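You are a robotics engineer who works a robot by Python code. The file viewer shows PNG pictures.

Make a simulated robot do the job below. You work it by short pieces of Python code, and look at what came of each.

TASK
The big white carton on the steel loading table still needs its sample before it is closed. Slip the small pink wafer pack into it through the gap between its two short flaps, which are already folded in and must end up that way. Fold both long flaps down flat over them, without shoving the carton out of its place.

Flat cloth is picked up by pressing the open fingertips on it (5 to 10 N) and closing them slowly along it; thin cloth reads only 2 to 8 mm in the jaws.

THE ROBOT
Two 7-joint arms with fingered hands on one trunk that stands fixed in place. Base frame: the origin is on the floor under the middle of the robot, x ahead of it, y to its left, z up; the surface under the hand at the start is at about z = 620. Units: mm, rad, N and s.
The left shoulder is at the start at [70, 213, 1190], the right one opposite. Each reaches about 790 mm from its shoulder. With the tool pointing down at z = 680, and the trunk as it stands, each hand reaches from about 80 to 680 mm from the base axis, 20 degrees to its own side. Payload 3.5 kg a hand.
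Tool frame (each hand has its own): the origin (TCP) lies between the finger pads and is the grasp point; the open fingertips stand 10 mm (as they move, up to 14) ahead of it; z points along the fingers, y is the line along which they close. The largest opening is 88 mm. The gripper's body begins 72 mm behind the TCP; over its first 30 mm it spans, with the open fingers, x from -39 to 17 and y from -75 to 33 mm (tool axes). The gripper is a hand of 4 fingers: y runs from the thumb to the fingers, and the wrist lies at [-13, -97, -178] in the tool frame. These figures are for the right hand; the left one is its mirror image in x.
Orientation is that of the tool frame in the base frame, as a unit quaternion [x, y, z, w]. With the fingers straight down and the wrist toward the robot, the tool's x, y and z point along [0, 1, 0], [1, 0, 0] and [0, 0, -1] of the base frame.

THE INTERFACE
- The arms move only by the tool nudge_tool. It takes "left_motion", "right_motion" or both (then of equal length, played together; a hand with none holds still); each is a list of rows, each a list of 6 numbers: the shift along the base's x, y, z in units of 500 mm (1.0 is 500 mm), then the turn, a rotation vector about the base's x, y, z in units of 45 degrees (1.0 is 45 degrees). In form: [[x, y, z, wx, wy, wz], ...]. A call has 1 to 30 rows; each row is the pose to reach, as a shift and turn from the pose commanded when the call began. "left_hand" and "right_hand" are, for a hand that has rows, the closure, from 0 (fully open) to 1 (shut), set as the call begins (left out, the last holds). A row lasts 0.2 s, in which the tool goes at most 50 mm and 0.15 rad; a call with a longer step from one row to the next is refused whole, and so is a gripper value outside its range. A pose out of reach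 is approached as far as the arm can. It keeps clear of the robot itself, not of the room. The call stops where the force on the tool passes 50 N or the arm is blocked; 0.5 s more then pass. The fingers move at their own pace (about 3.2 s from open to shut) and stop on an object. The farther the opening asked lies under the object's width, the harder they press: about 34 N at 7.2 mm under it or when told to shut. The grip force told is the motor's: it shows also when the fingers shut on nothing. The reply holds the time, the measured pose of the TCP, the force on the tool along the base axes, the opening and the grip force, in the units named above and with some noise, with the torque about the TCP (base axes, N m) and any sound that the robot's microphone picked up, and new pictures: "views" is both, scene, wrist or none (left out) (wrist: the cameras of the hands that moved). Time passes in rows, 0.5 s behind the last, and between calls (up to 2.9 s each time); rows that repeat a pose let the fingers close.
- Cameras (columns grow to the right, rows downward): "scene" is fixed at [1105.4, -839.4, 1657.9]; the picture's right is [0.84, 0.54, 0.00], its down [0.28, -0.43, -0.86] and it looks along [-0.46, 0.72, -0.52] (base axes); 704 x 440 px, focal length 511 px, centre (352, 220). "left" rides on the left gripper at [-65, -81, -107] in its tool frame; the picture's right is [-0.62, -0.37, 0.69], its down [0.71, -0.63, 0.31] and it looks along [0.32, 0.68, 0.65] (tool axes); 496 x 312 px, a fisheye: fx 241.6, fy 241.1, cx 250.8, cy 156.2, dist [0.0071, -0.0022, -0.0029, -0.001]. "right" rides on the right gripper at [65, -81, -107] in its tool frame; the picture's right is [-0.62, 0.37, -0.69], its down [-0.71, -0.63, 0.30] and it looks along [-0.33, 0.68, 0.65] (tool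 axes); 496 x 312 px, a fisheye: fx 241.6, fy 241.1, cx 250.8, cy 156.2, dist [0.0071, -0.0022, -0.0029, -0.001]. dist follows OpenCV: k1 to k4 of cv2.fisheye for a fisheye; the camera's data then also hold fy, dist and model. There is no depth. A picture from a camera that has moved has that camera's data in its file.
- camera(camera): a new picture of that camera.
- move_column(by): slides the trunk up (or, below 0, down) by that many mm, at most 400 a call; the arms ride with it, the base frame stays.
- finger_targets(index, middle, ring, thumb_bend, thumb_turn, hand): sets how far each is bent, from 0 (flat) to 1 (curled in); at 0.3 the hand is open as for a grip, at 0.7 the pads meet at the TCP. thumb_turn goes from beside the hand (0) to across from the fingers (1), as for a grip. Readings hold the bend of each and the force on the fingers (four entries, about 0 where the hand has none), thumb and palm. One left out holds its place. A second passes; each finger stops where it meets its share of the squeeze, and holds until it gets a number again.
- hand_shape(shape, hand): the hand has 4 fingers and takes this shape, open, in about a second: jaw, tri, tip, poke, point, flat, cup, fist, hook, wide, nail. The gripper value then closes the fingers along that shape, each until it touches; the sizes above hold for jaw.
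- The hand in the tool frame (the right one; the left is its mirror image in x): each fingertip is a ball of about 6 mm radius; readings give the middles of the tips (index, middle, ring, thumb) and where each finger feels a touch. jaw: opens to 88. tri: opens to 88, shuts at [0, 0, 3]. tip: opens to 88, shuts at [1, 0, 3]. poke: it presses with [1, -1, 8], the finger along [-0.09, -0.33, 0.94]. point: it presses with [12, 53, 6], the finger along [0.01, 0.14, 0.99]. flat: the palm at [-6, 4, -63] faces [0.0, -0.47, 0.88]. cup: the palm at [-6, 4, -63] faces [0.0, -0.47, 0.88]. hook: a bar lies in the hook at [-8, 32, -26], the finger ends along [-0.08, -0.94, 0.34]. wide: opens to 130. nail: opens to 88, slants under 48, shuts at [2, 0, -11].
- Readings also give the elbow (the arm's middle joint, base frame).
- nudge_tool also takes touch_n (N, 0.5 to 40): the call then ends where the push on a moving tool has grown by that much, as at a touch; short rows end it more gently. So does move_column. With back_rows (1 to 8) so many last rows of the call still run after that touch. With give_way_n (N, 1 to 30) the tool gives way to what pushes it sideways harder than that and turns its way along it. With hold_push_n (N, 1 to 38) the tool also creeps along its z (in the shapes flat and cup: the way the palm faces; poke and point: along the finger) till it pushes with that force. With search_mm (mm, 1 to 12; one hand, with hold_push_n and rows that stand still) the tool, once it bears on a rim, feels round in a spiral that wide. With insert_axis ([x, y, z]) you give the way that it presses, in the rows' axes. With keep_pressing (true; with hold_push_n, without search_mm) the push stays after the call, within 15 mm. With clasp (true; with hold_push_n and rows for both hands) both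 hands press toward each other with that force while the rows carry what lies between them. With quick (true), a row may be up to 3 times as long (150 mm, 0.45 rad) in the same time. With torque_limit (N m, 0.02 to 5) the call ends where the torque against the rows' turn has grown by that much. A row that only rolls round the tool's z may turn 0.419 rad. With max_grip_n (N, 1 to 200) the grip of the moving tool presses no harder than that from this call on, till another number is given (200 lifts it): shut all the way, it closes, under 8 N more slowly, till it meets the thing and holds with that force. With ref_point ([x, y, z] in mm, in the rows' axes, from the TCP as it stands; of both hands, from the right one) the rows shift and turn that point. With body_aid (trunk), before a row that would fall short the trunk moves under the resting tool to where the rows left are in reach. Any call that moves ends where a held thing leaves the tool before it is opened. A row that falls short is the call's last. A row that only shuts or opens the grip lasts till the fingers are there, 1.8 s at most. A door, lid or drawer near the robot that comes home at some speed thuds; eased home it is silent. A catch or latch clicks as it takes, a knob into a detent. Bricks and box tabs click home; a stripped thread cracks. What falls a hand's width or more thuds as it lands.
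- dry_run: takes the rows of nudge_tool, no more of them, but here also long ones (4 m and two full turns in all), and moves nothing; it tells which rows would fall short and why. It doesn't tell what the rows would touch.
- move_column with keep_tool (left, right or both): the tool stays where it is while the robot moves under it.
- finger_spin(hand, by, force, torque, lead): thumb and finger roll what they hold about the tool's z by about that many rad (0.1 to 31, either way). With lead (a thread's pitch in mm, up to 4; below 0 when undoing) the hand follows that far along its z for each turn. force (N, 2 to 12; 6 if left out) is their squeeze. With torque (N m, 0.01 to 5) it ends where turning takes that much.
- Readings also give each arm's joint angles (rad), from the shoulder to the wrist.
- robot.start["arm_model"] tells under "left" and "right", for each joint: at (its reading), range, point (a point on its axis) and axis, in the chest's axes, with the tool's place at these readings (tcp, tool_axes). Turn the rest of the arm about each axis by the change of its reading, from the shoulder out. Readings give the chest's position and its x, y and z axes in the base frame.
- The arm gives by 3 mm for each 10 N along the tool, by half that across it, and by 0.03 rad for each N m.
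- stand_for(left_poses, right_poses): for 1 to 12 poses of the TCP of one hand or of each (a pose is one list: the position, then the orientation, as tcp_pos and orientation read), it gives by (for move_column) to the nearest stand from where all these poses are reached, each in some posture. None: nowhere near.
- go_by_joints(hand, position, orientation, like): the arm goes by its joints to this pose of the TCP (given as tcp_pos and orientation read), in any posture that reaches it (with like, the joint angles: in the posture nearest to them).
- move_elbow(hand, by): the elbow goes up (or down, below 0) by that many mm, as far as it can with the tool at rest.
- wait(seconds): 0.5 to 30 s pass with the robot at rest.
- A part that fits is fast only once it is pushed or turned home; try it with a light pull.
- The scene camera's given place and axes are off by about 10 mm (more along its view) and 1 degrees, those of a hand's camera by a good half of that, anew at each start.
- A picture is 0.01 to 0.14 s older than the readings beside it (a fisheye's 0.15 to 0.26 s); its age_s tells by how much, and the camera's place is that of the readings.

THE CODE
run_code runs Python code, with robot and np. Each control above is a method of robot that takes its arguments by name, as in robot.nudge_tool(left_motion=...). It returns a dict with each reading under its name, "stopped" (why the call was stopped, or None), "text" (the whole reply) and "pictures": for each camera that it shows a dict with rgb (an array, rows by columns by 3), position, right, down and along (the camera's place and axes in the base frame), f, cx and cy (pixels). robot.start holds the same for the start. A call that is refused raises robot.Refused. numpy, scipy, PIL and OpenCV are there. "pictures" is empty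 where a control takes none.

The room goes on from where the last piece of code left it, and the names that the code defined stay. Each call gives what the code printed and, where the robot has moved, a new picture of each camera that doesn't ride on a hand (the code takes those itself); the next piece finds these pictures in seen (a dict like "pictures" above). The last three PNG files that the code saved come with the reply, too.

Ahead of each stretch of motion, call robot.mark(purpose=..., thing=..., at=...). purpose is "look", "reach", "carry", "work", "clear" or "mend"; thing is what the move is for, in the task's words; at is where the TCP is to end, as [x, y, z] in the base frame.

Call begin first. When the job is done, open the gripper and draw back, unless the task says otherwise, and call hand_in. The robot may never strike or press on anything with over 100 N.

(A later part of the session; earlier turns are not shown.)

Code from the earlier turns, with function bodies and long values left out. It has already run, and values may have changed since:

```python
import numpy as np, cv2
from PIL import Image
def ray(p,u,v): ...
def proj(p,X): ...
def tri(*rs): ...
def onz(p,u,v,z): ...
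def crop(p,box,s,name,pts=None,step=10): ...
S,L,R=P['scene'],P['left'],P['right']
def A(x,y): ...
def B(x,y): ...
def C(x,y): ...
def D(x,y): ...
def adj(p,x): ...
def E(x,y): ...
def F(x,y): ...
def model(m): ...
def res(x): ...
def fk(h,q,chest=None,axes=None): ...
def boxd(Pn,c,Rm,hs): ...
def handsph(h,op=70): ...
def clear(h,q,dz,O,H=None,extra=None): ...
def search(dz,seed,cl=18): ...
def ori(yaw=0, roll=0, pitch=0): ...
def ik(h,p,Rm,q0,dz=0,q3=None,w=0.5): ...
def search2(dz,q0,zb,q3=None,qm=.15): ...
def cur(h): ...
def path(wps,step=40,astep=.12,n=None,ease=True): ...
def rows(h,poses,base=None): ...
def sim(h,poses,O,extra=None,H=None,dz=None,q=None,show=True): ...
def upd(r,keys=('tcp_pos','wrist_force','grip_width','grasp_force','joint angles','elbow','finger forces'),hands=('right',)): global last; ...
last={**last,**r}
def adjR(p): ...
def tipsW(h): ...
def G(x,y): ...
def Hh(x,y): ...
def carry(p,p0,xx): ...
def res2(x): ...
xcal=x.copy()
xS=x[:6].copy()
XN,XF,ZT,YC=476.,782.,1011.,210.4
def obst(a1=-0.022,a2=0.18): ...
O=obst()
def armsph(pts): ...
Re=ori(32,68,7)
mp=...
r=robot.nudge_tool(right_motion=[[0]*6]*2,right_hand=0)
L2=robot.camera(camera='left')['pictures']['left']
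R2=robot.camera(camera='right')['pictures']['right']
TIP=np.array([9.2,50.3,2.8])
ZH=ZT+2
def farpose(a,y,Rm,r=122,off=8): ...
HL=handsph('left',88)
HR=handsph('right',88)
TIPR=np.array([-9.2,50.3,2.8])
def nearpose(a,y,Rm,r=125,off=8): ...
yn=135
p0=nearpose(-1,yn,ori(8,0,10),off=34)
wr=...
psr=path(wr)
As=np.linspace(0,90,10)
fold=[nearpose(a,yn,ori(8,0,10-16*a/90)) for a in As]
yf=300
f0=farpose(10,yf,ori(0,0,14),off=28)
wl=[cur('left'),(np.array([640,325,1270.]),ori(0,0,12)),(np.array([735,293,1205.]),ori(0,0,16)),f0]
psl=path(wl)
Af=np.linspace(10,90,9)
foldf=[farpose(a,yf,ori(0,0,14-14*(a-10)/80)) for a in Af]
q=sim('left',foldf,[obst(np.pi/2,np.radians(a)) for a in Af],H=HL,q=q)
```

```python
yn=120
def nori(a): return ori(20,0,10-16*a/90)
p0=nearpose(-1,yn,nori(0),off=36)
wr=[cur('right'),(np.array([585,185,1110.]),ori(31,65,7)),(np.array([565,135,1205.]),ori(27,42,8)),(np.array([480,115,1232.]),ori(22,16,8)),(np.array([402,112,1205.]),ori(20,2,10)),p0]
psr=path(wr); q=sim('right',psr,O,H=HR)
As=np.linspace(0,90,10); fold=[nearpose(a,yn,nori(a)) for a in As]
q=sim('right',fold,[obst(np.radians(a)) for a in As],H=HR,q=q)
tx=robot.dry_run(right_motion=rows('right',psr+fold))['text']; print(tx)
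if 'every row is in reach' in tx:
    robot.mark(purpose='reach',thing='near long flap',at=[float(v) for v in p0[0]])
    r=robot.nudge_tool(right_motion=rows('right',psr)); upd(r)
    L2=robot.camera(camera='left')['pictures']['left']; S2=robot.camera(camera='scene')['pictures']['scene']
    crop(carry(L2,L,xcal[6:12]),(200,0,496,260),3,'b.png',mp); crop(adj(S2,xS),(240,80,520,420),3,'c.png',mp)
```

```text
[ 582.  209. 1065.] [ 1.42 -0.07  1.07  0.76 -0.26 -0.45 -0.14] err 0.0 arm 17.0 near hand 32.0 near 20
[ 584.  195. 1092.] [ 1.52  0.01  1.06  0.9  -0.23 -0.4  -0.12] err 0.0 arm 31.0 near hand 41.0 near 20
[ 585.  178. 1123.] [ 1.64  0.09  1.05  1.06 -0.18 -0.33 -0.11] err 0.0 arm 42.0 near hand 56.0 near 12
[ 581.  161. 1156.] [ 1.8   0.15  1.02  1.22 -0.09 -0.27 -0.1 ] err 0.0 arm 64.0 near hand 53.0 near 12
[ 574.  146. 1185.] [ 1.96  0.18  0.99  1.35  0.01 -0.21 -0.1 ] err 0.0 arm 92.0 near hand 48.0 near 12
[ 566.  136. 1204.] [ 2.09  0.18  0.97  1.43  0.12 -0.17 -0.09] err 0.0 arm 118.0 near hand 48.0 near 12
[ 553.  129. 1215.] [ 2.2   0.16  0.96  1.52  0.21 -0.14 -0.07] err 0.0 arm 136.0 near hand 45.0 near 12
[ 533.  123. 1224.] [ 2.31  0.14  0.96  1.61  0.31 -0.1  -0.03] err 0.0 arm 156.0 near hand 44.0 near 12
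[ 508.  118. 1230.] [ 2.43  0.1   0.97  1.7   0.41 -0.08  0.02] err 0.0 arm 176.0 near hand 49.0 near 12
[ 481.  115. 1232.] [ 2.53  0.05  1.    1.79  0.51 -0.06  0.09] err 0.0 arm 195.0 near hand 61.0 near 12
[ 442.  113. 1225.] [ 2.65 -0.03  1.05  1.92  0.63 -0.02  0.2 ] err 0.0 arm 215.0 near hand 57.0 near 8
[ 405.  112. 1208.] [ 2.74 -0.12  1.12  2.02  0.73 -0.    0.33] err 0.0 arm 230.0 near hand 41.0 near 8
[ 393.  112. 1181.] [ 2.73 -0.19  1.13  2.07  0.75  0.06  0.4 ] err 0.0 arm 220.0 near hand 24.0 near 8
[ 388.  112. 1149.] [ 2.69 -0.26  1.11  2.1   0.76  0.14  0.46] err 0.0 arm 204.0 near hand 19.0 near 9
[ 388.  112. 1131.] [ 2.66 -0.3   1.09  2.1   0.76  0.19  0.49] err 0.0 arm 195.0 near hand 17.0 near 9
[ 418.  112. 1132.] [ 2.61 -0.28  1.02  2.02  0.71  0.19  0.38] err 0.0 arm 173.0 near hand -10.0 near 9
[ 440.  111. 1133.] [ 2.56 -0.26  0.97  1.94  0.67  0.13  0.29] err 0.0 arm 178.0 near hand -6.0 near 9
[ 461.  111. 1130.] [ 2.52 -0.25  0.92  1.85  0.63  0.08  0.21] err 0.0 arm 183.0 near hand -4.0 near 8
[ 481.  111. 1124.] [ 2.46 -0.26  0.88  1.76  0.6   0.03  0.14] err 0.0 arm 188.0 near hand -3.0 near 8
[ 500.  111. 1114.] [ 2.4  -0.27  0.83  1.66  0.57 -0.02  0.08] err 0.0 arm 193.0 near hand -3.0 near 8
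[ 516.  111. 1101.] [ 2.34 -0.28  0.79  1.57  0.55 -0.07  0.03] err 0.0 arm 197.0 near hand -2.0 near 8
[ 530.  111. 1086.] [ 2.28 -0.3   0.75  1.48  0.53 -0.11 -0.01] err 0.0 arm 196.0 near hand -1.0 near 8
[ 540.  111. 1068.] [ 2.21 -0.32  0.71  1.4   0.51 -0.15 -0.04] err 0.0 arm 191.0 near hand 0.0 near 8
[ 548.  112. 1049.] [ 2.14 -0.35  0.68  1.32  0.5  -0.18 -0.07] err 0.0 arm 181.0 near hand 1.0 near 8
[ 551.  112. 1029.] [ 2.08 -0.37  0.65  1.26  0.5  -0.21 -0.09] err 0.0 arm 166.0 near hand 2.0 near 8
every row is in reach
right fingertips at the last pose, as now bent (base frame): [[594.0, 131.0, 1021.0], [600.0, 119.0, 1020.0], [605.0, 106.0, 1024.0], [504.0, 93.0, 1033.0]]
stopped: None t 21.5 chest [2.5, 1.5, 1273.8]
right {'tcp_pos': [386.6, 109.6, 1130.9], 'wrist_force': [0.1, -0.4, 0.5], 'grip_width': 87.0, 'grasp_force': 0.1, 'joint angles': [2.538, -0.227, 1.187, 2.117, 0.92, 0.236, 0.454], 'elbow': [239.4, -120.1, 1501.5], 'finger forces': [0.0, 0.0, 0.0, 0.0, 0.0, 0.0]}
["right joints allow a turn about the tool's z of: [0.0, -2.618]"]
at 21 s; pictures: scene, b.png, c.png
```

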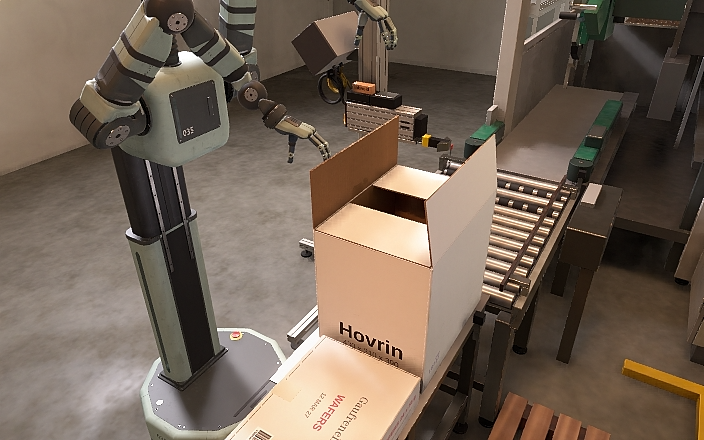

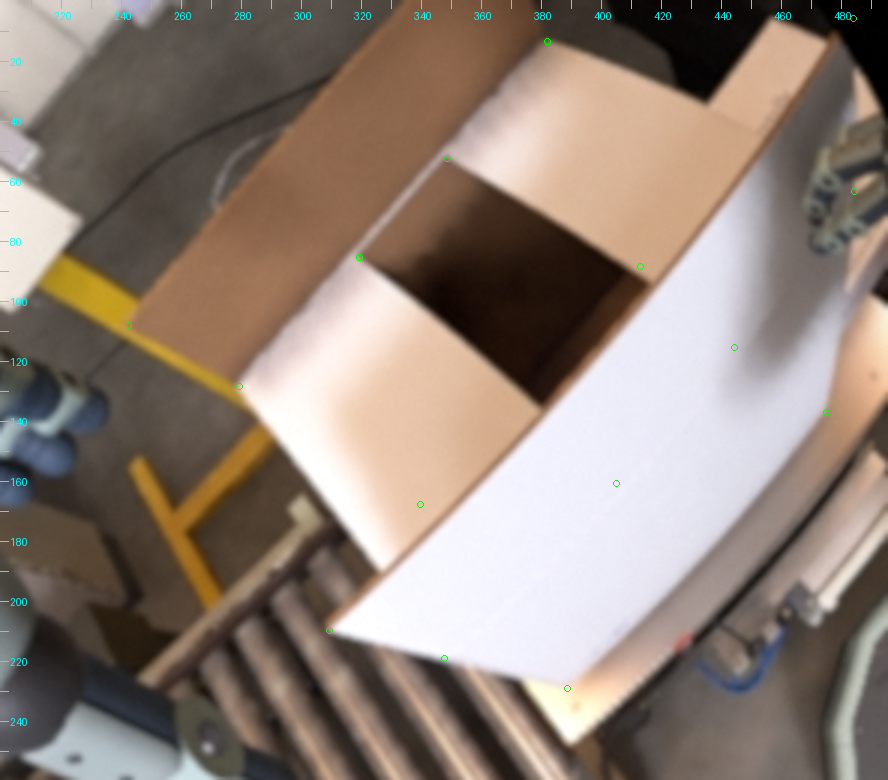

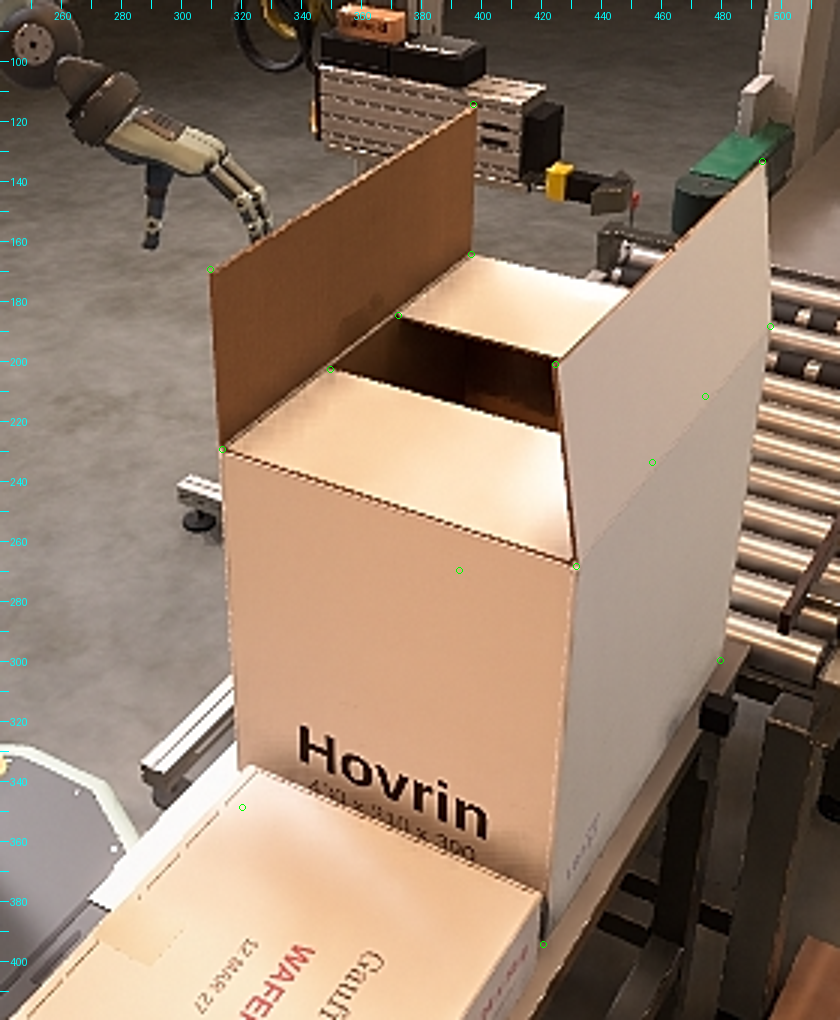

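```python
def mpts(a1,a2):
    m=xcal[18:37].copy(); m[7]=np.radians(a1); m[8]=np.radians(a2)
    return [v for k,v in model(m).items() if 'pack' not in k]
def look(a1,a2,hand='left'):
    global L2,S2
    L2=robot.camera(camera=hand)['pictures'][hand]; S2=robot.camera(camera='scene')['pictures']['scene']
    c=carry(L2,L,xcal[6:12]) if hand=='left' else carry(L2,R,xcal[12:18])
    crop(c,(0,0,496,312),2,'b.png',mpts(a1,a2)); crop(adj(S2,xS),(270,100,520,410),4,'c.png',mpts(a1,a2))
robot.mark(purpose='work',thing='near long flap',at=[float(v) for v in nearpose(90,yn,nori(90))[0]])
ps=[nearpose(-1,yn,nori(0),off=o) for o in (29,21,14)]+[nearpose(a,yn,nori(a),off=9) for a in (1,4.5,8,12,16,20,23)]
r=robot.nudge_tool(right_motion=rows('right',ps)); upd(r); print([l for l in r['text'].split('\n') if 'touch' in l]); look(25,10.3)
```

```text
stopped: None t 24.0 chest [2.6, 1.5, 1273.6]
right {'tcp_pos': [466.3, 111.3, 1129.4], 'wrist_force': [-0.7, 0.3, 0.2], 'grip_width': 87.1, 'grasp_force': 0.0, 'joint angles': [2.412, -0.185, 1.016, 1.817, 0.77, 0.105, 0.117], 'elbow': [272.3, -136.0, 1477.3], 'finger forces': [0.1, 0.0, 0.4, 0.1, 0.1, 0.1]}
["right joints allow a turn about the tool's z of: [0.175, -2.618]"]
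['right_touch: [-, -, [-27.0, 55.9, 4.7], -]']
at 24 s; pictures: scene, b.png, c.png
```

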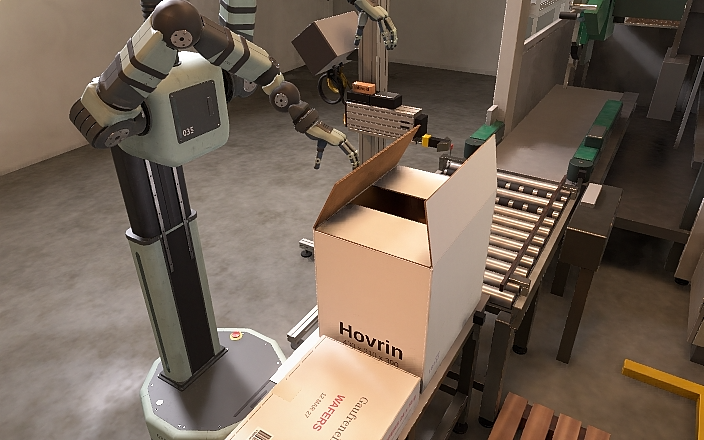

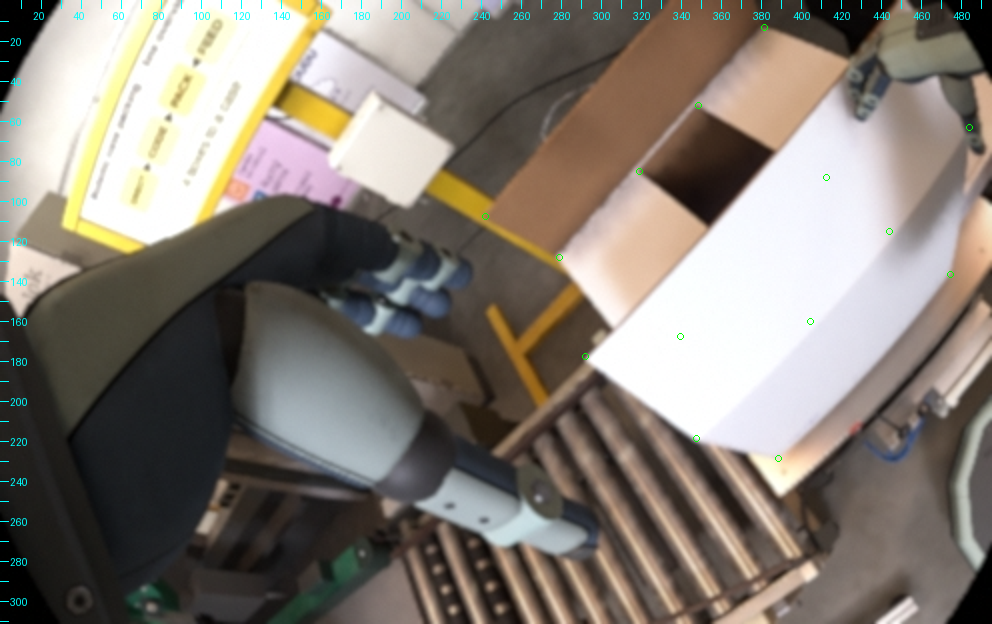

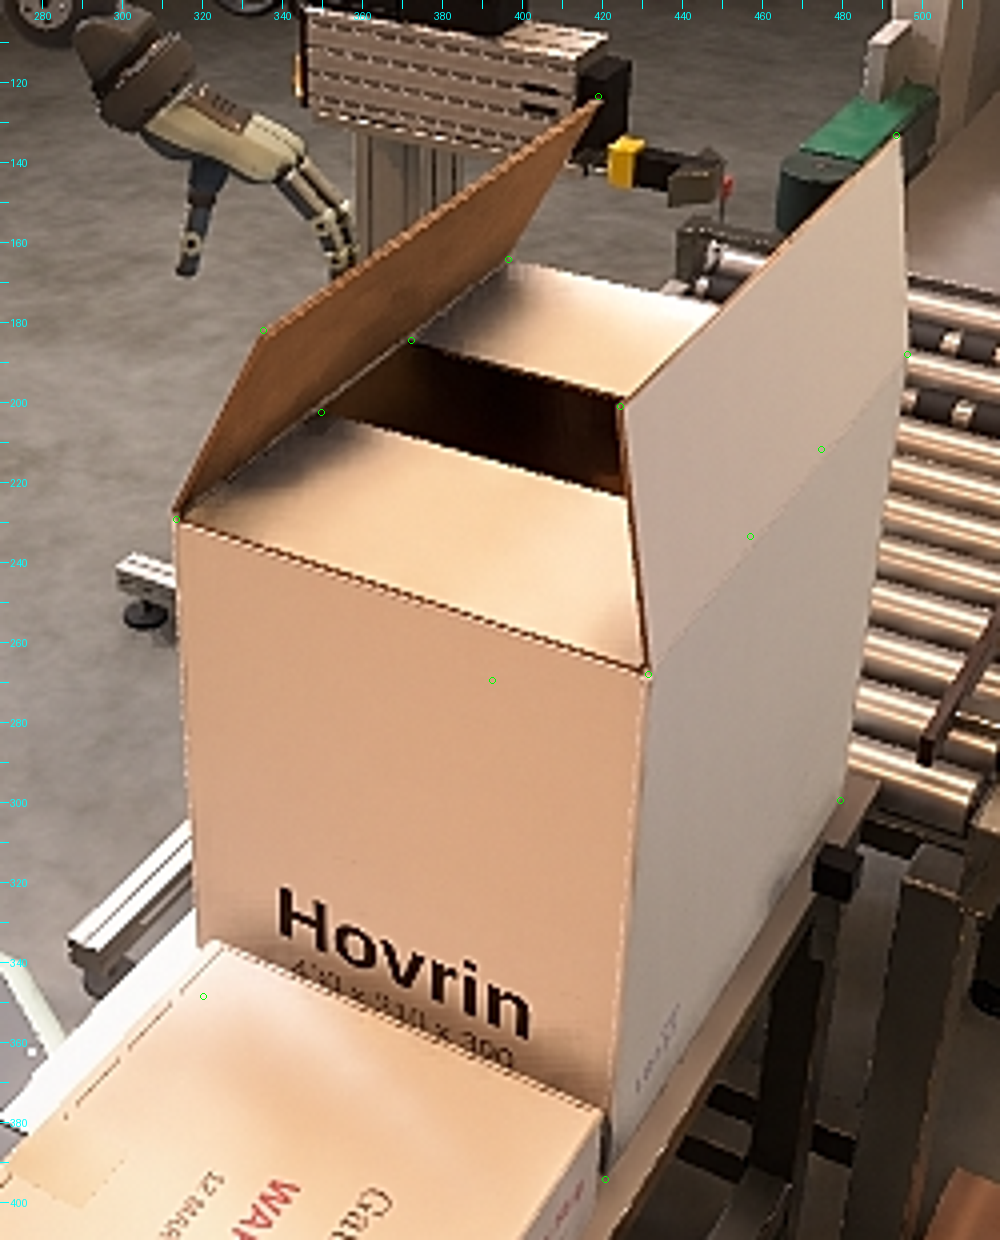

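```python
ps=[nearpose(a,yn,nori(a),off=8) for a in (26,31,37,43,49,55,61,67,73,78,82,85,87,88)]
r=robot.nudge_tool(right_motion=rows('right',ps)); upd(r); print([l for l in r['text'].split('\n') if 'touch' in l]); print(np.array(tipsW('right'))); look(88,10.3)
```

```text
stopped: None t 27.1 chest [3.3, 1.7, 1274.4]
right {'tcp_pos': [553.3, 113.4, 1033.4], 'wrist_force': [-0.6, 0.5, 0.9], 'grip_width': 86.6, 'grasp_force': 0.1, 'joint angles': [2.051, -0.3, 0.768, 1.269, 0.607, -0.15, -0.187], 'elbow': [322.7, -107.3, 1383.4], 'finger forces': [0.0, 0.0, 0.0, 0.0, 0.0, 0.0]}
["right joints allow a turn about the tool's z of: [0.175, -1.396]"]
[]
[[ 596.174  134.71  1025.894]
 [ 602.481  121.903 1025.517]
 [ 608.194  107.91  1027.641]
 [ 506.843   95.787 1036.997]]
at 27 s; pictures: scene, b.png, c.png
```

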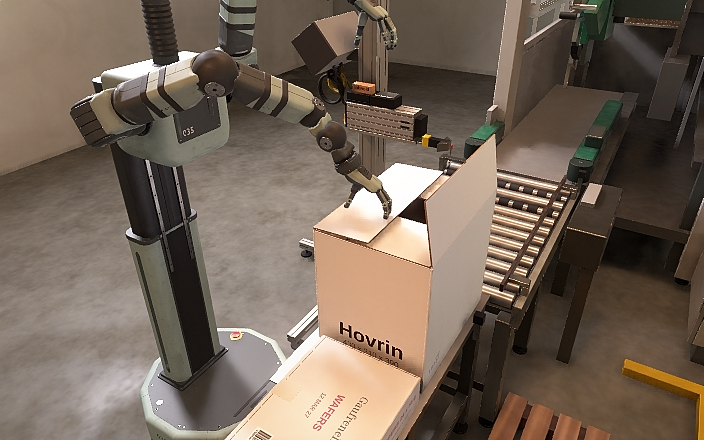

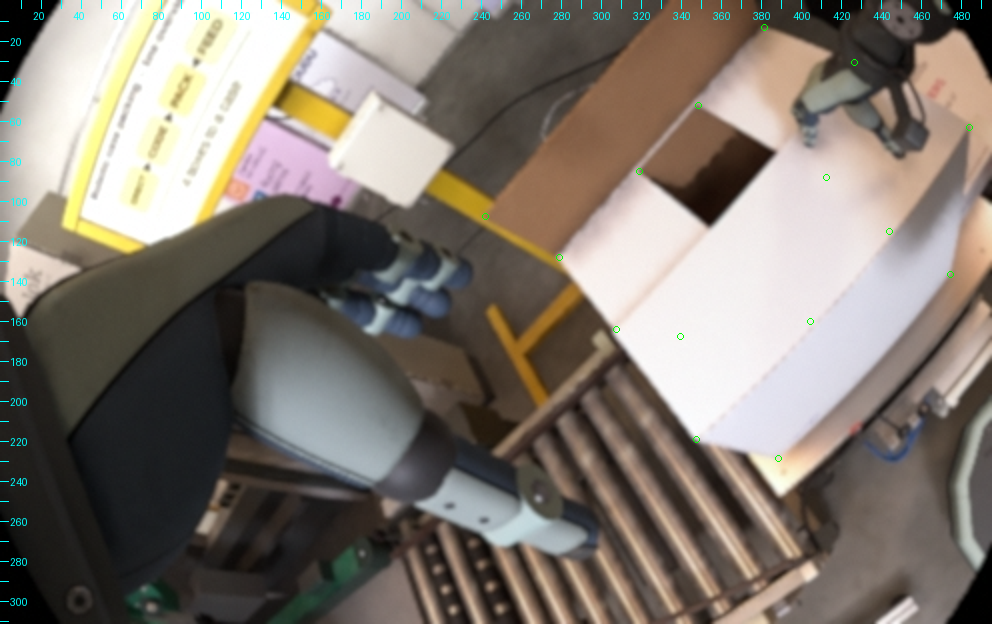

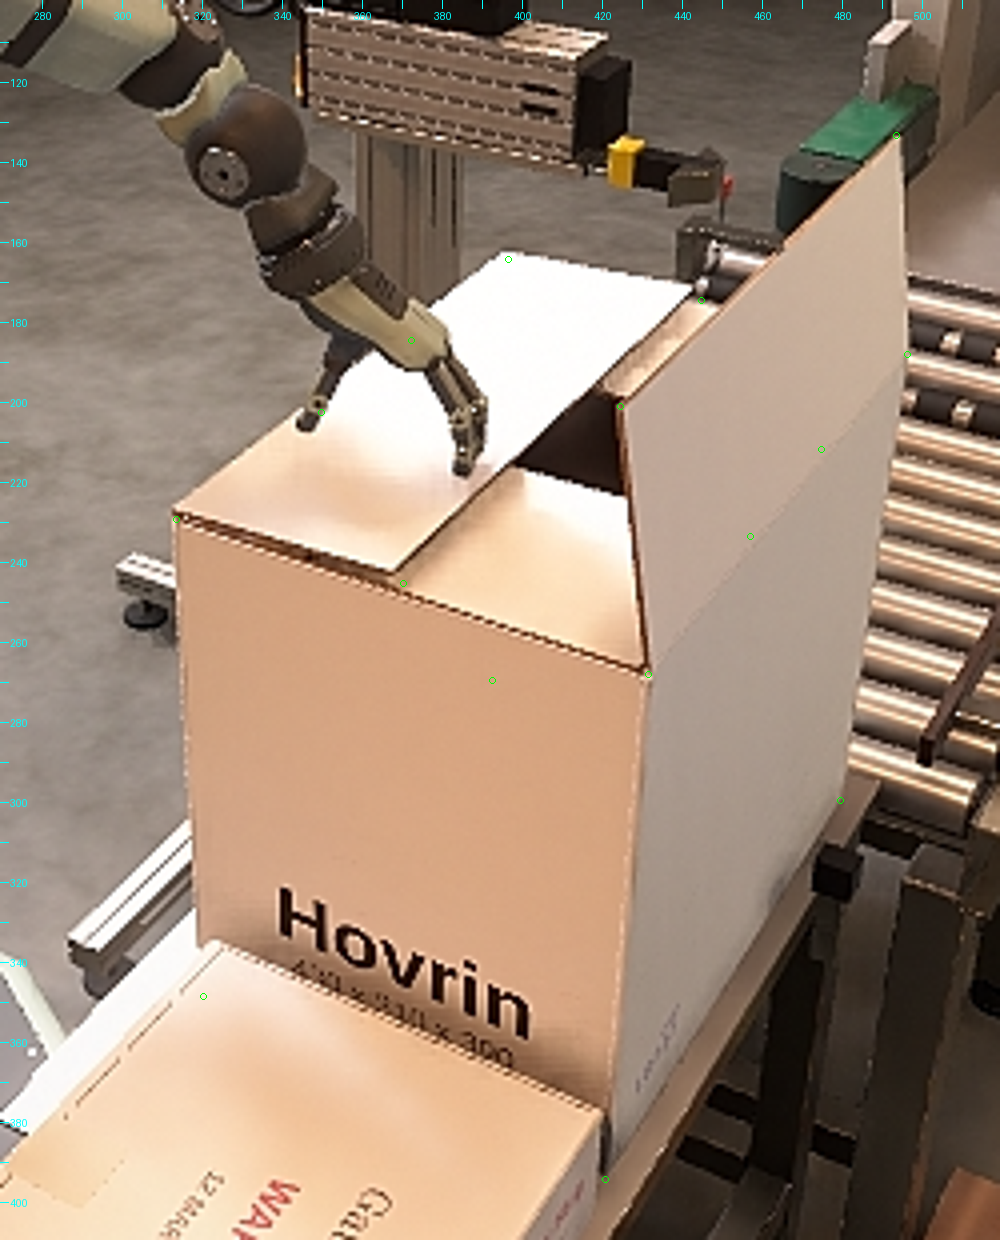

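```python
r=robot.nudge_tool(right_motion=[[0,0,-d/500,0,0,0] for d in (1.5,3,4,5)],touch_n=2.5); upd(r); print([l for l in r['text'].split('\n') if 'touch' in l]); print(np.array(tipsW('right'))); look(90,10.3,'right')
```

```text
stopped: None t 28.4 chest [3.1, 1.6, 1274.5]
right {'tcp_pos': [551.8, 111.2, 1028.7], 'wrist_force': [-0.3, 0.2, 2.8], 'grip_width': 87.2, 'grasp_force': 0.1, 'joint angles': [2.04, -0.305, 0.761, 1.26, 0.607, -0.154, -0.188], 'elbow': [323.5, -106.2, 1382.6], 'finger forces': [0.0, 1.8, 0.0, 0.0, 0.0, 0.0]}
["right joints allow a turn about the tool's z of: [0.175, -1.396]"]
['right_touch: [-, [-7.0, 52.4, 10.1], -, -]']
[[ 594.657  132.435 1020.892]
 [ 600.949  119.62  1020.533]
 [ 606.658  105.63  1022.681]
 [ 505.344   93.65  1032.602]]
at 28 s; pictures: scene, b.png, c.png
```

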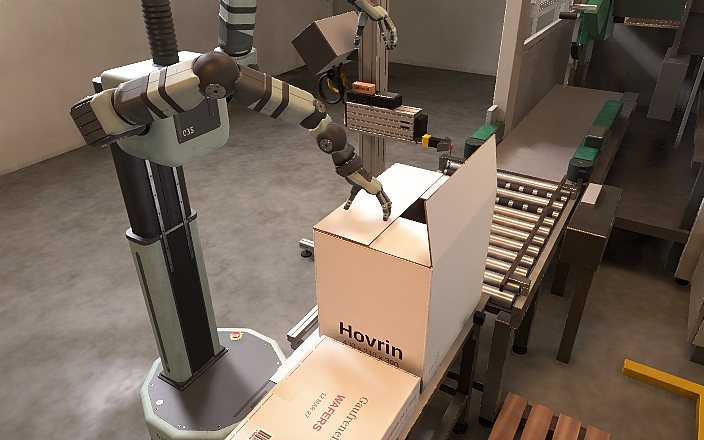

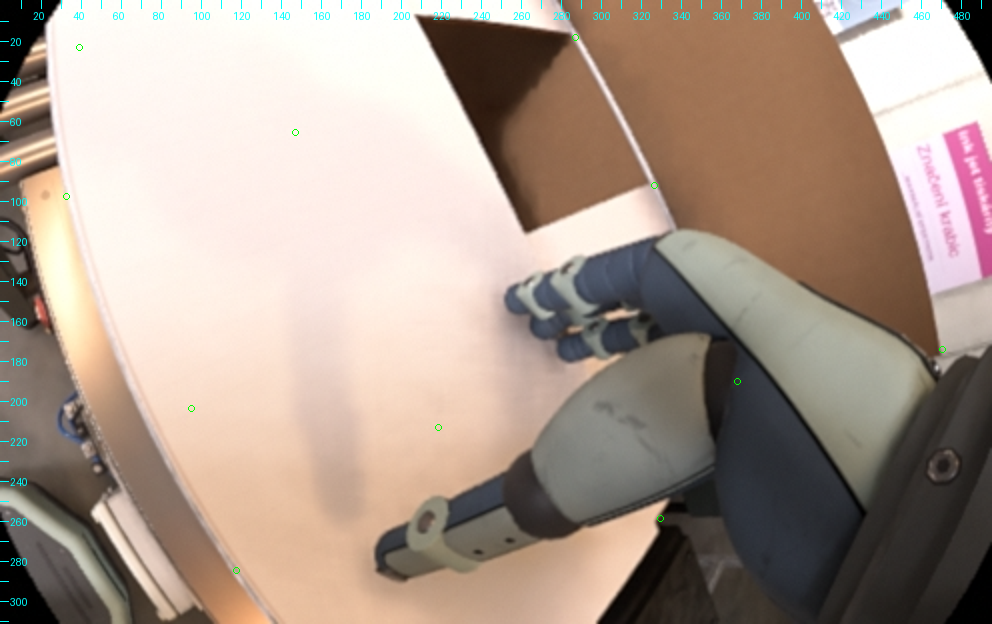

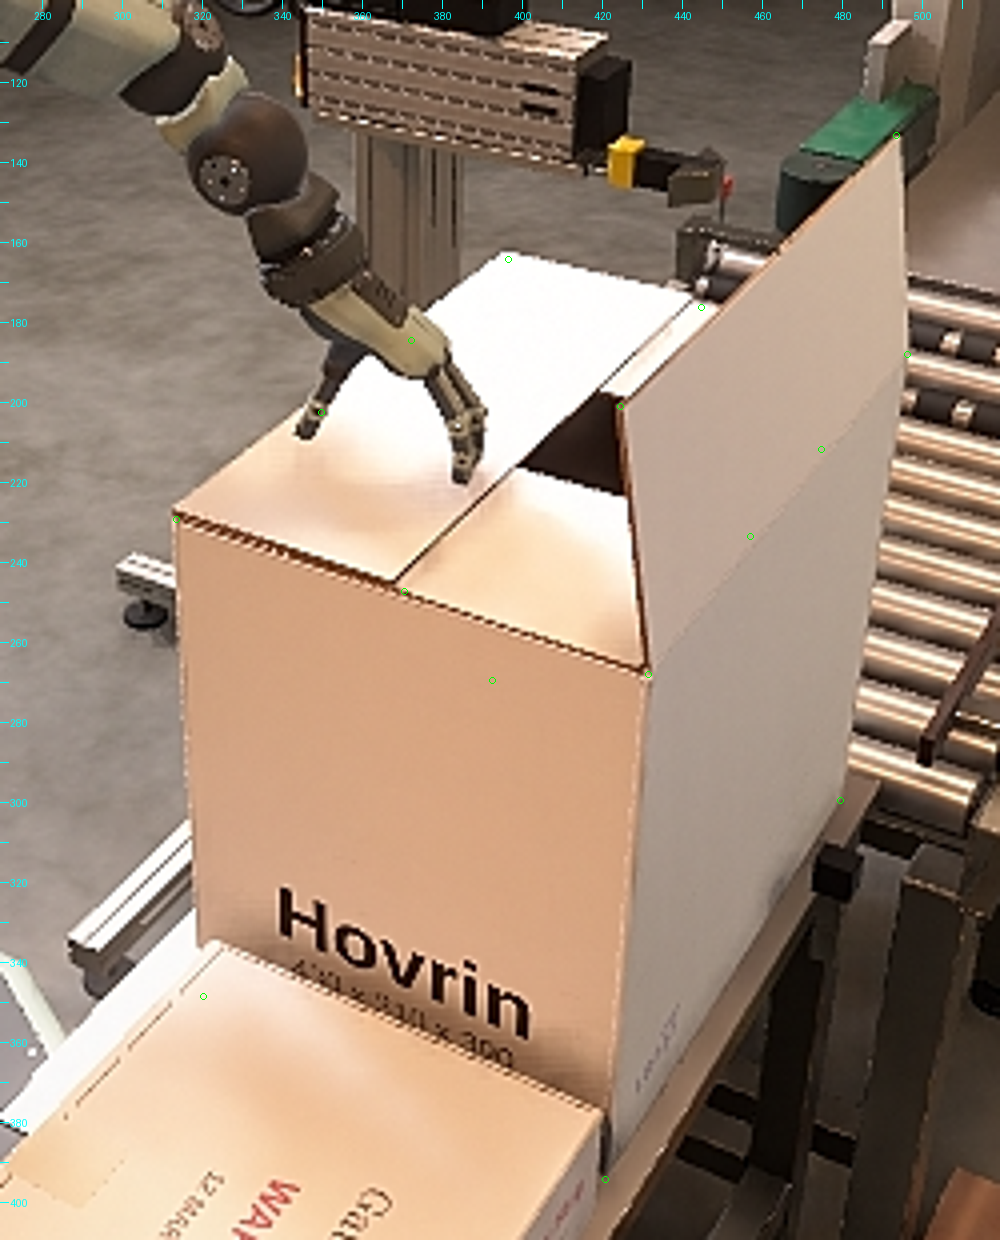

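```python
yf=270
def fori(a): return ori(0,0,14-17*(a-10)/80)
f0=farpose(10,yf,fori(10),off=28)
wl=[cur('left'),(np.array([640,305,1270.]),ori(0,0,12)),(np.array([735,264,1205.]),ori(0,0,16)),f0]
psl=path(wl); O=obst(np.pi/2); q=sim('left',psl,O,H=HL)
pr,Rr=cur('right')
psr=path([(pr,Rr),(pr+[-3,-8,45],Rr),(np.array([490,-100,1170.]),ori(20,0,0))],n=len(psl))
kw=dict(left_motion=rows('left',psl),right_motion=rows('right',psr))
tx=robot.dry_run(**kw)['text']; print(tx)
if 'every row is in reach' in tx:
    robot.mark(purpose='reach',thing='far long flap',at=[float(v) for v in f0[0]])
    r=robot.nudge_tool(**kw); upd(r,hands=('left','right')); print(np.array(tipsW('left'))); look(90,10.3)
```

```text
[ 423.  379. 1357.] [ 2.89 -0.16 -1.13  1.73 -1.14 -0.59  0.02] err 0.0 arm 432.0 wN hand 331.0 far 8
[ 450.  371. 1350.] [ 2.84 -0.16 -1.08  1.71 -1.11 -0.52  0.04] err 0.0 arm 432.0 wN hand 306.0 far 8
[ 484.  360. 1339.] [ 2.78 -0.17 -1.03  1.68 -1.07 -0.44  0.08] err 0.0 arm 432.0 wN hand 273.0 far 8
[ 518.  349. 1327.] [ 2.72 -0.17 -0.97  1.64 -1.02 -0.36  0.12] err 0.0 arm 432.0 wN hand 240.0 far 8
[ 551.  338. 1313.] [ 2.65 -0.18 -0.92  1.59 -0.97 -0.28  0.16] err 0.0 arm 410.0 far hand 208.0 far 8
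[ 584.  326. 1298.] [ 2.58 -0.18 -0.87  1.54 -0.92 -0.22  0.21] err 0.0 arm 378.0 far hand 177.0 far 8
[ 615.  314. 1283.] [ 2.51 -0.18 -0.83  1.47 -0.86 -0.17  0.26] err 0.0 arm 345.0 far hand 146.0 far 8
[ 647.  302. 1267.] [ 2.43 -0.17 -0.79  1.38 -0.8  -0.14  0.31] err 0.0 arm 312.0 far hand 118.0 far 8
[ 683.  287. 1250.] [ 2.34 -0.16 -0.74  1.25 -0.72 -0.12  0.37] err 0.0 arm 275.0 far hand 91.0 far 8
[ 717.  273. 1230.] [ 2.23 -0.14 -0.7   1.11 -0.64 -0.12  0.43] err 0.0 arm 238.0 far hand 70.0 far 0
[ 735.  264. 1206.] [ 2.16 -0.14 -0.68  1.04 -0.59 -0.11  0.45] err 0.0 arm 208.0 far hand 53.0 far 0
[ 738.  262. 1174.] [ 2.1  -0.15 -0.67  1.04 -0.56 -0.06  0.45] err 0.0 arm 183.0 far hand 30.0 far 0
[ 739.  261. 1144.] [ 2.05 -0.14 -0.66  1.03 -0.53 -0.04  0.45] err 0.0 arm 161.0 far hand 22.0 far 0
[ 739.  261. 1129.] [ 2.02 -0.14 -0.65  1.03 -0.52 -0.03  0.45] err 0.0 arm 151.0 far hand 12.0 far 2
every row is in reach
left fingertips at the last pose, as now bent (base frame): [[786.0, 255.0, 1138.0], [788.0, 269.0, 1138.0], [787.0, 283.0, 1140.0], [690.0, 260.0, 1115.0]]
right fingertips at the last pose, as now bent (base frame): [[533.0, -78.0, 1166.0], [540.0, -91.0, 1166.0], [545.0, -105.0, 1168.0], [442.0, -116.0, 1168.0]]
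stopped: None t 32.5 chest [5.1, -0.6, 1274.1]
left {'tcp_pos': [737.3, 263.1, 1129.3], 'wrist_force': [0.0, 0.2, -0.4], 'grip_width': 87.6, 'grasp_force': 0.1, 'joint angles': [2.044, -0.148, -0.642, 1.08, -0.52, 0.0, 0.415], 'elbow': [343.0, 186.9, 1388.7], 'finger forces': [0.0, 0.1, 0.1, 0.1, 0.0, 0.0]}
right {'tcp_pos': [488.5, -100.3, 1170.5], 'wrist_force': [-0.5, -0.6, 0.5], 'grip_width': 87.2, 'grasp_force': 0.1, 'joint angles': [2.587, 0.452, 0.752, 2.082, 0.644, -0.051, -0.349], 'elbow': [232.2, -321.1, 1496.9], 'finger forces': [0.0, 0.0, 0.1, 0.1, 0.1, 0.1]}
["left joints allow a turn about the tool's z of: [0.524, -1.222]", "right joints allow a turn about the tool's z of: [1.745, -3.665]"]
[[ 785.87   258.075 1138.249]
 [ 786.765  272.067 1139.067]
 [ 785.614  286.354 1141.841]
 [ 689.146  263.452 1115.788]]
at 33 s; pictures: scene, b.png, c.png
```

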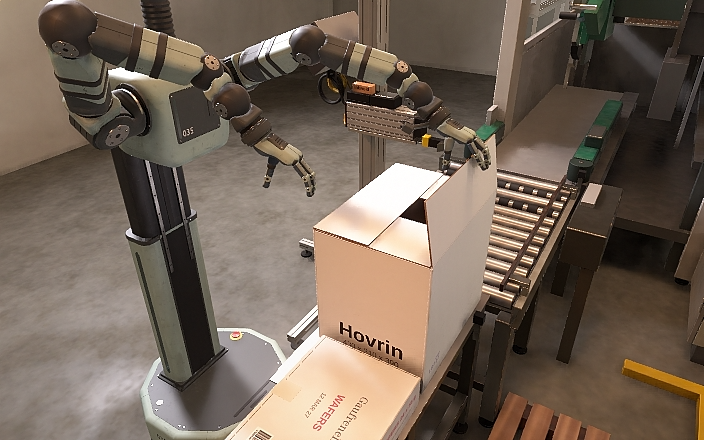

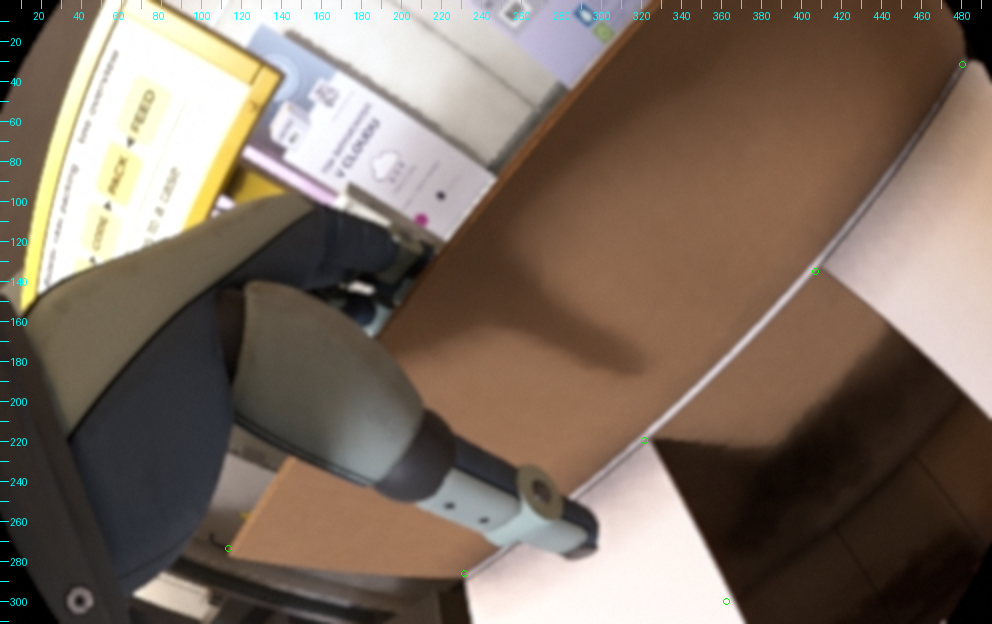

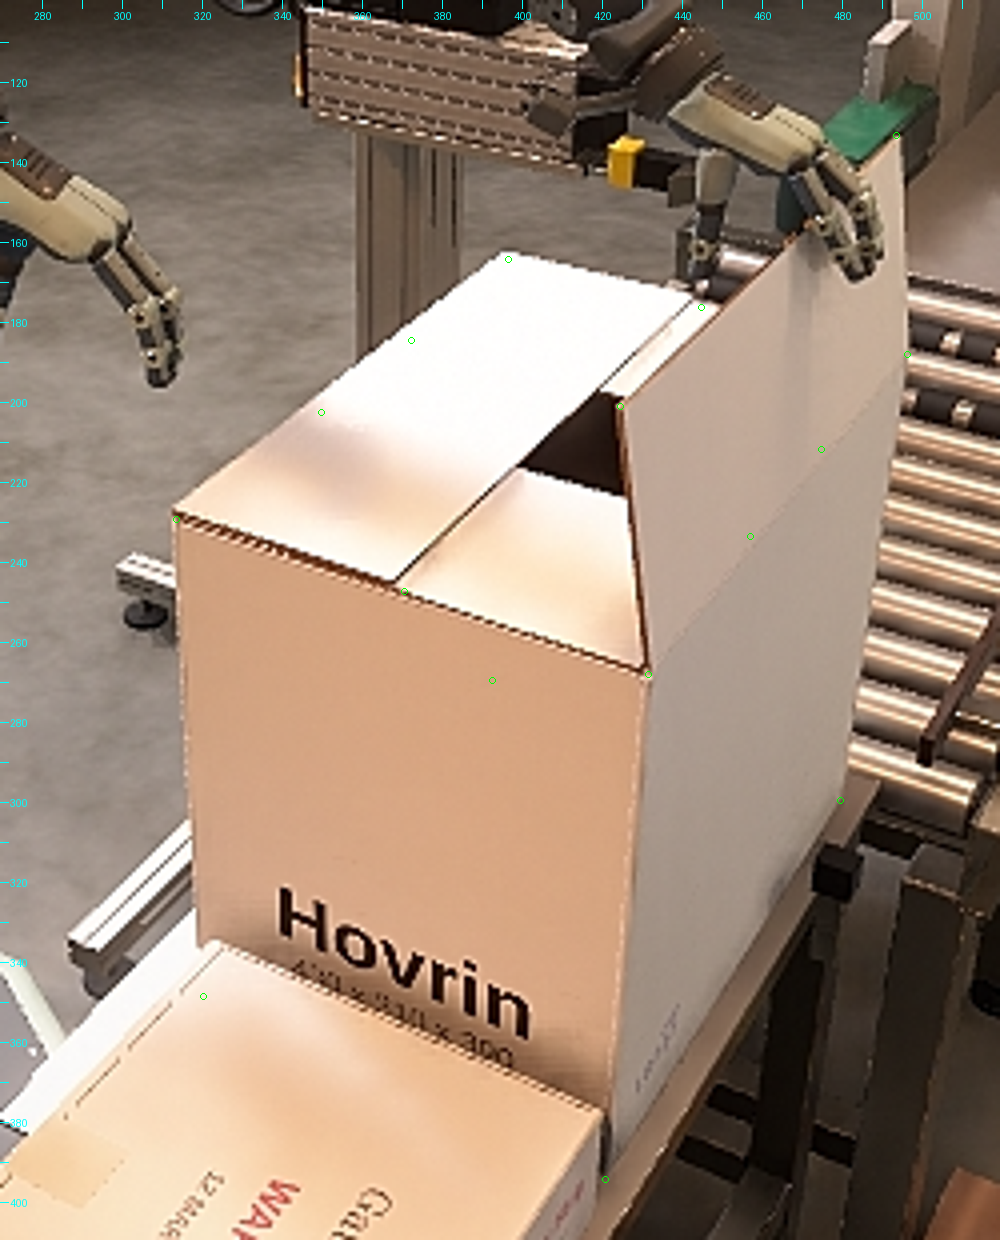

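```python
robot.mark(purpose='work',thing='far long flap',at=[float(v) for v in farpose(90,yf,fori(90))[0]])
ps=[farpose(10,yf,fori(10),off=o) for o in (21,14,8)]+[farpose(a,yf,fori(a)) for a in (13,17,21,26,31,37,43,49,55,61,67,73,78,82,85,87,88)]
rw=rows('left',ps); tx=robot.dry_run(left_motion=rw)['text']; print(tx)
if 'every row is in reach' in tx:
    r=robot.nudge_tool(left_motion=rw); upd(r,hands=('left',)); print([l for l in r['text'].split('\n') if 'touch' in l]); print(np.array(tipsW('left'))); look(90,88,'right')
```

```text
every row is in reach
left fingertips at the last pose, as now bent (base frame): [[660.0, 253.0, 1025.0], [661.0, 267.0, 1024.0], [661.0, 281.0, 1027.0], [561.0, 258.0, 1030.0]]
stopped: None t 37.0 chest [4.8, -0.8, 1274.6]
left {'tcp_pos': [610.6, 256.9, 1029.4], 'wrist_force': [0.8, 0.5, -0.2], 'grip_width': 88.2, 'grasp_force': 0.3, 'joint angles': [2.122, -0.211, -0.536, 1.552, -0.522, 0.038, 0.227], 'elbow': [330.7, 166.6, 1406.6], 'finger forces': [0.0, 0.3, 0.0, 0.0, 0.1, 0.0]}
["left joints allow a turn about the tool's z of: [1.047, -0.524]"]
['left_touch: [-, [7.1, 53.3, 9.8], -, -]']
[[ 660.086  251.675 1024.875]
 [ 660.941  266.278 1023.317]
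 [ 660.228  280.68  1027.427]
 [ 560.593  256.717 1030.251]]
at 37 s; pictures: scene, b.png, c.png
```

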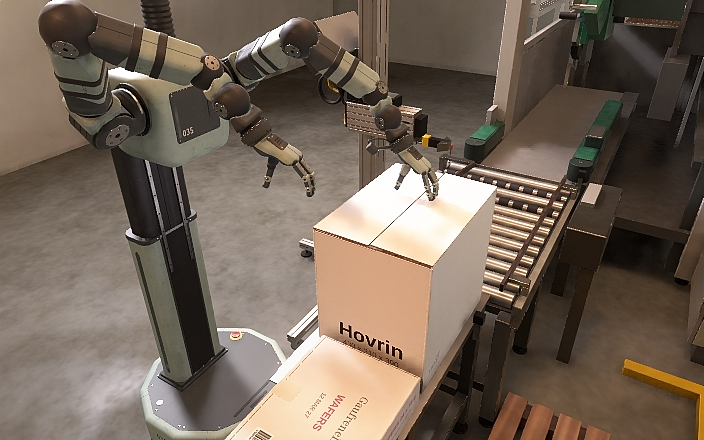

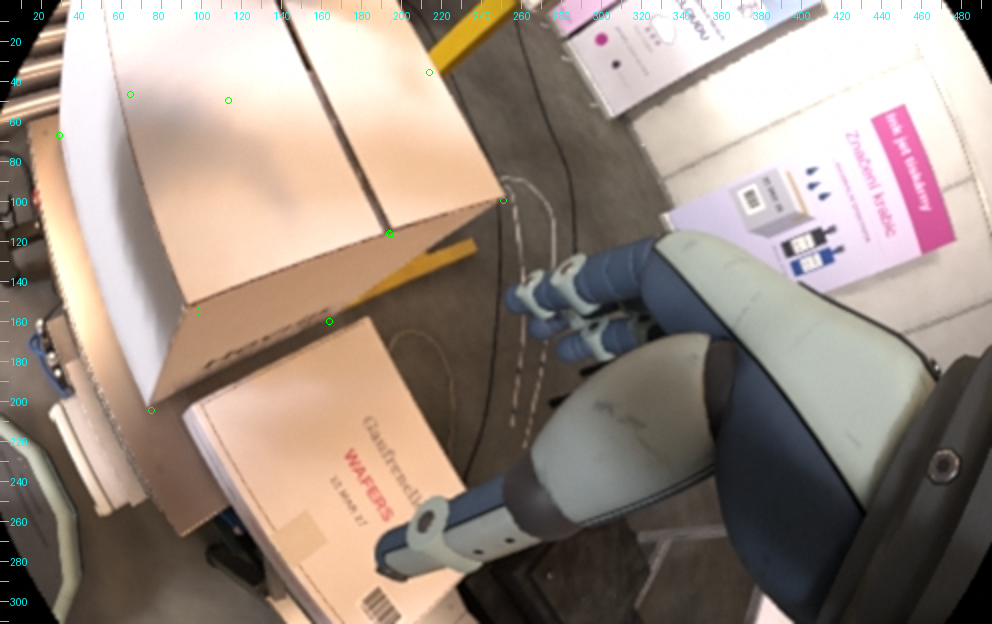

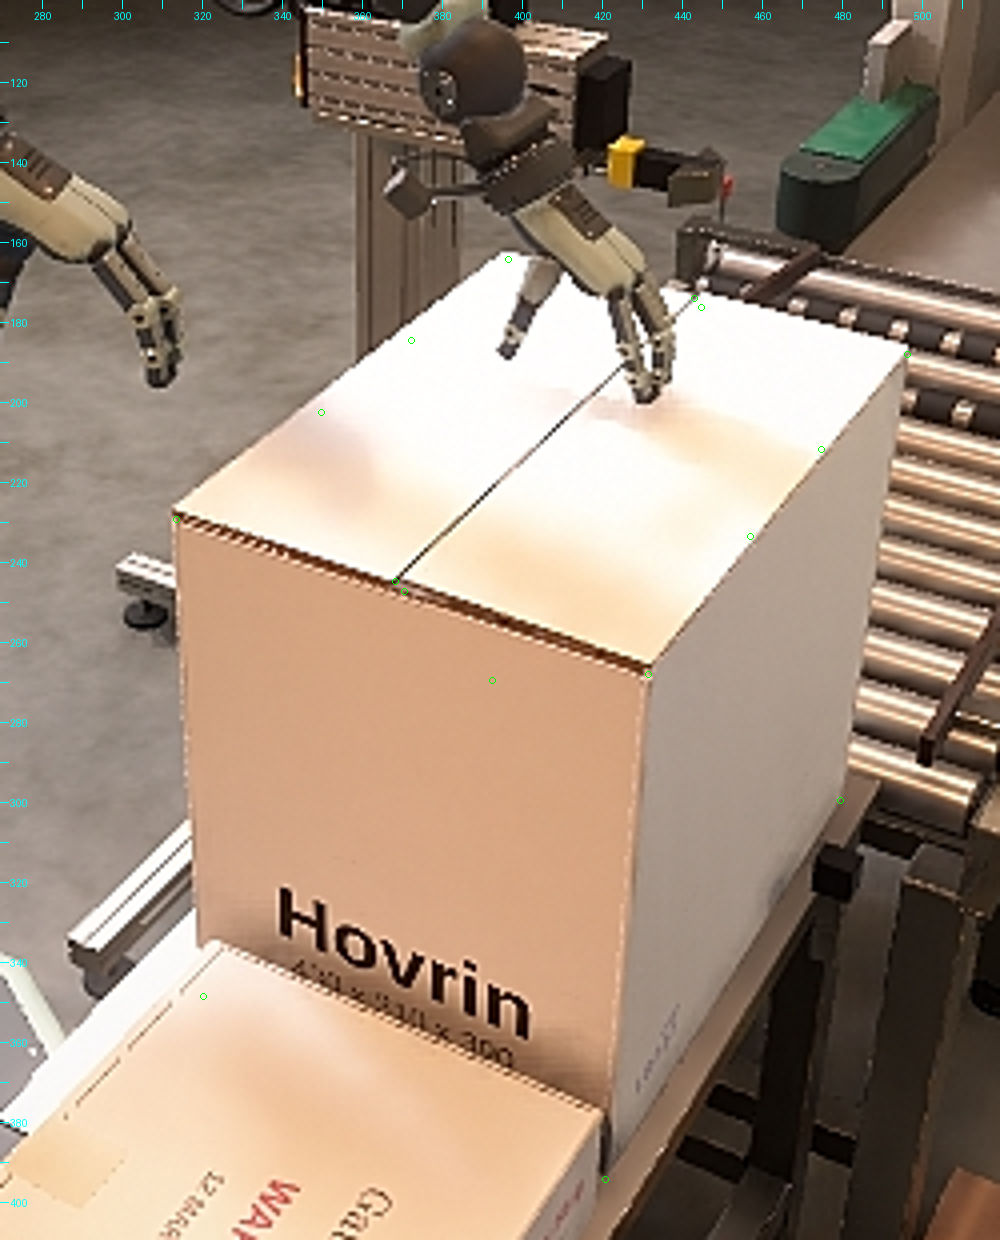

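```python
r=robot.nudge_tool(left_motion=[[0,0,-d/500,0,0,0] for d in (1.2,2.2,3)],touch_n=2.5); upd(r,hands=('left',)); print(np.array(tipsW('left')))
pl,Rl=cur('left'); end=np.array([520,340,1190.])
robot.mark(purpose='clear',thing='big white carton',at=list(end))
ps=path([(pl,Rl),(pl+[-3,3,45],Rl),(end,ori(0,0,0))],n=8)
r=robot.nudge_tool(left_motion=rows('left',ps)); upd(r,hands=('left','right'))
look(90,90,'left')
a=Image.fromarray(S['rgb']).crop((290,150,510,410)).resize((660,780),Image.BICUBIC); b=Image.fromarray(S2['rgb']).crop((290,150,510,410)).resize((660,780),Image.BICUBIC)
Image.blend(a,b,.5).save('d.png')
for nm,(y0,y1,x0,x1) in {'print':(316,350,335,405)}.items():
    g0=cv2.cvtColor(S['rgb'][y0:y1,x0:x1],cv2.COLOR_RGB2GRAY).astype(np.float32); g1=cv2.cvtColor(S2['rgb'][y0:y1,x0:x1],cv2.COLOR_RGB2GRAY).astype(np.float32)
    print(nm,cv2.phaseCorrelate(g0,g1))
```

```text
stopped: None t 38.0 chest [4.9, -0.8, 1274.6]
left {'tcp_pos': [610.6, 257.4, 1026.4], 'wrist_force': [-0.5, 0.2, 0.3], 'grip_width': 87.8, 'grasp_force': 0.0, 'joint angles': [2.115, -0.209, -0.536, 1.552, -0.518, 0.044, 0.225], 'elbow': [333.5, 164.6, 1404.4], 'finger forces': [0.0, 0.3, 0.0, 0.0, 0.0, 0.0]}
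["left joints allow a turn about the tool's z of: [1.047, -0.524]"]
[[ 660.086  252.175 1021.875]
 [ 660.385  266.977 1021.44 ]
 [ 660.228  281.18  1024.427]
 [ 560.593  257.217 1027.251]]
stopped: None t 40.2 chest [3.5, 0.4, 1274.6]
left {'tcp_pos': [521.8, 339.9, 1191.1], 'wrist_force': [-0.4, 0.0, 0.1], 'grip_width': 87.8, 'grasp_force': 0.0, 'joint angles': [2.587, -0.141, -0.791, 1.861, -0.785, -0.169, -0.07], 'elbow': [244.3, 192.1, 1513.1], 'finger forces': [0.0, 0.0, 0.1, 0.0, 0.0, 0.0]}
right {'tcp_pos': [488.9, -100.3, 1170.0], 'wrist_force': [0.9, 0.6, -0.5], 'grip_width': 87.2, 'grasp_force': 0.1, 'joint angles': [2.585, 0.45, 0.752, 2.077, 0.644, -0.052, -0.353], 'elbow': [234.8, -324.4, 1500.0], 'finger forces': [0.0, 0.1, 0.0, 0.0, 0.0, 0.0]}
["left joints allow a turn about the tool's z of: [1.396, -0.349]"]
print ((-0.017466515372923652, -0.011860843718690006), 0.9857204169678835)
at 40 s; pictures: scene, b.png, c.png, d.png
```

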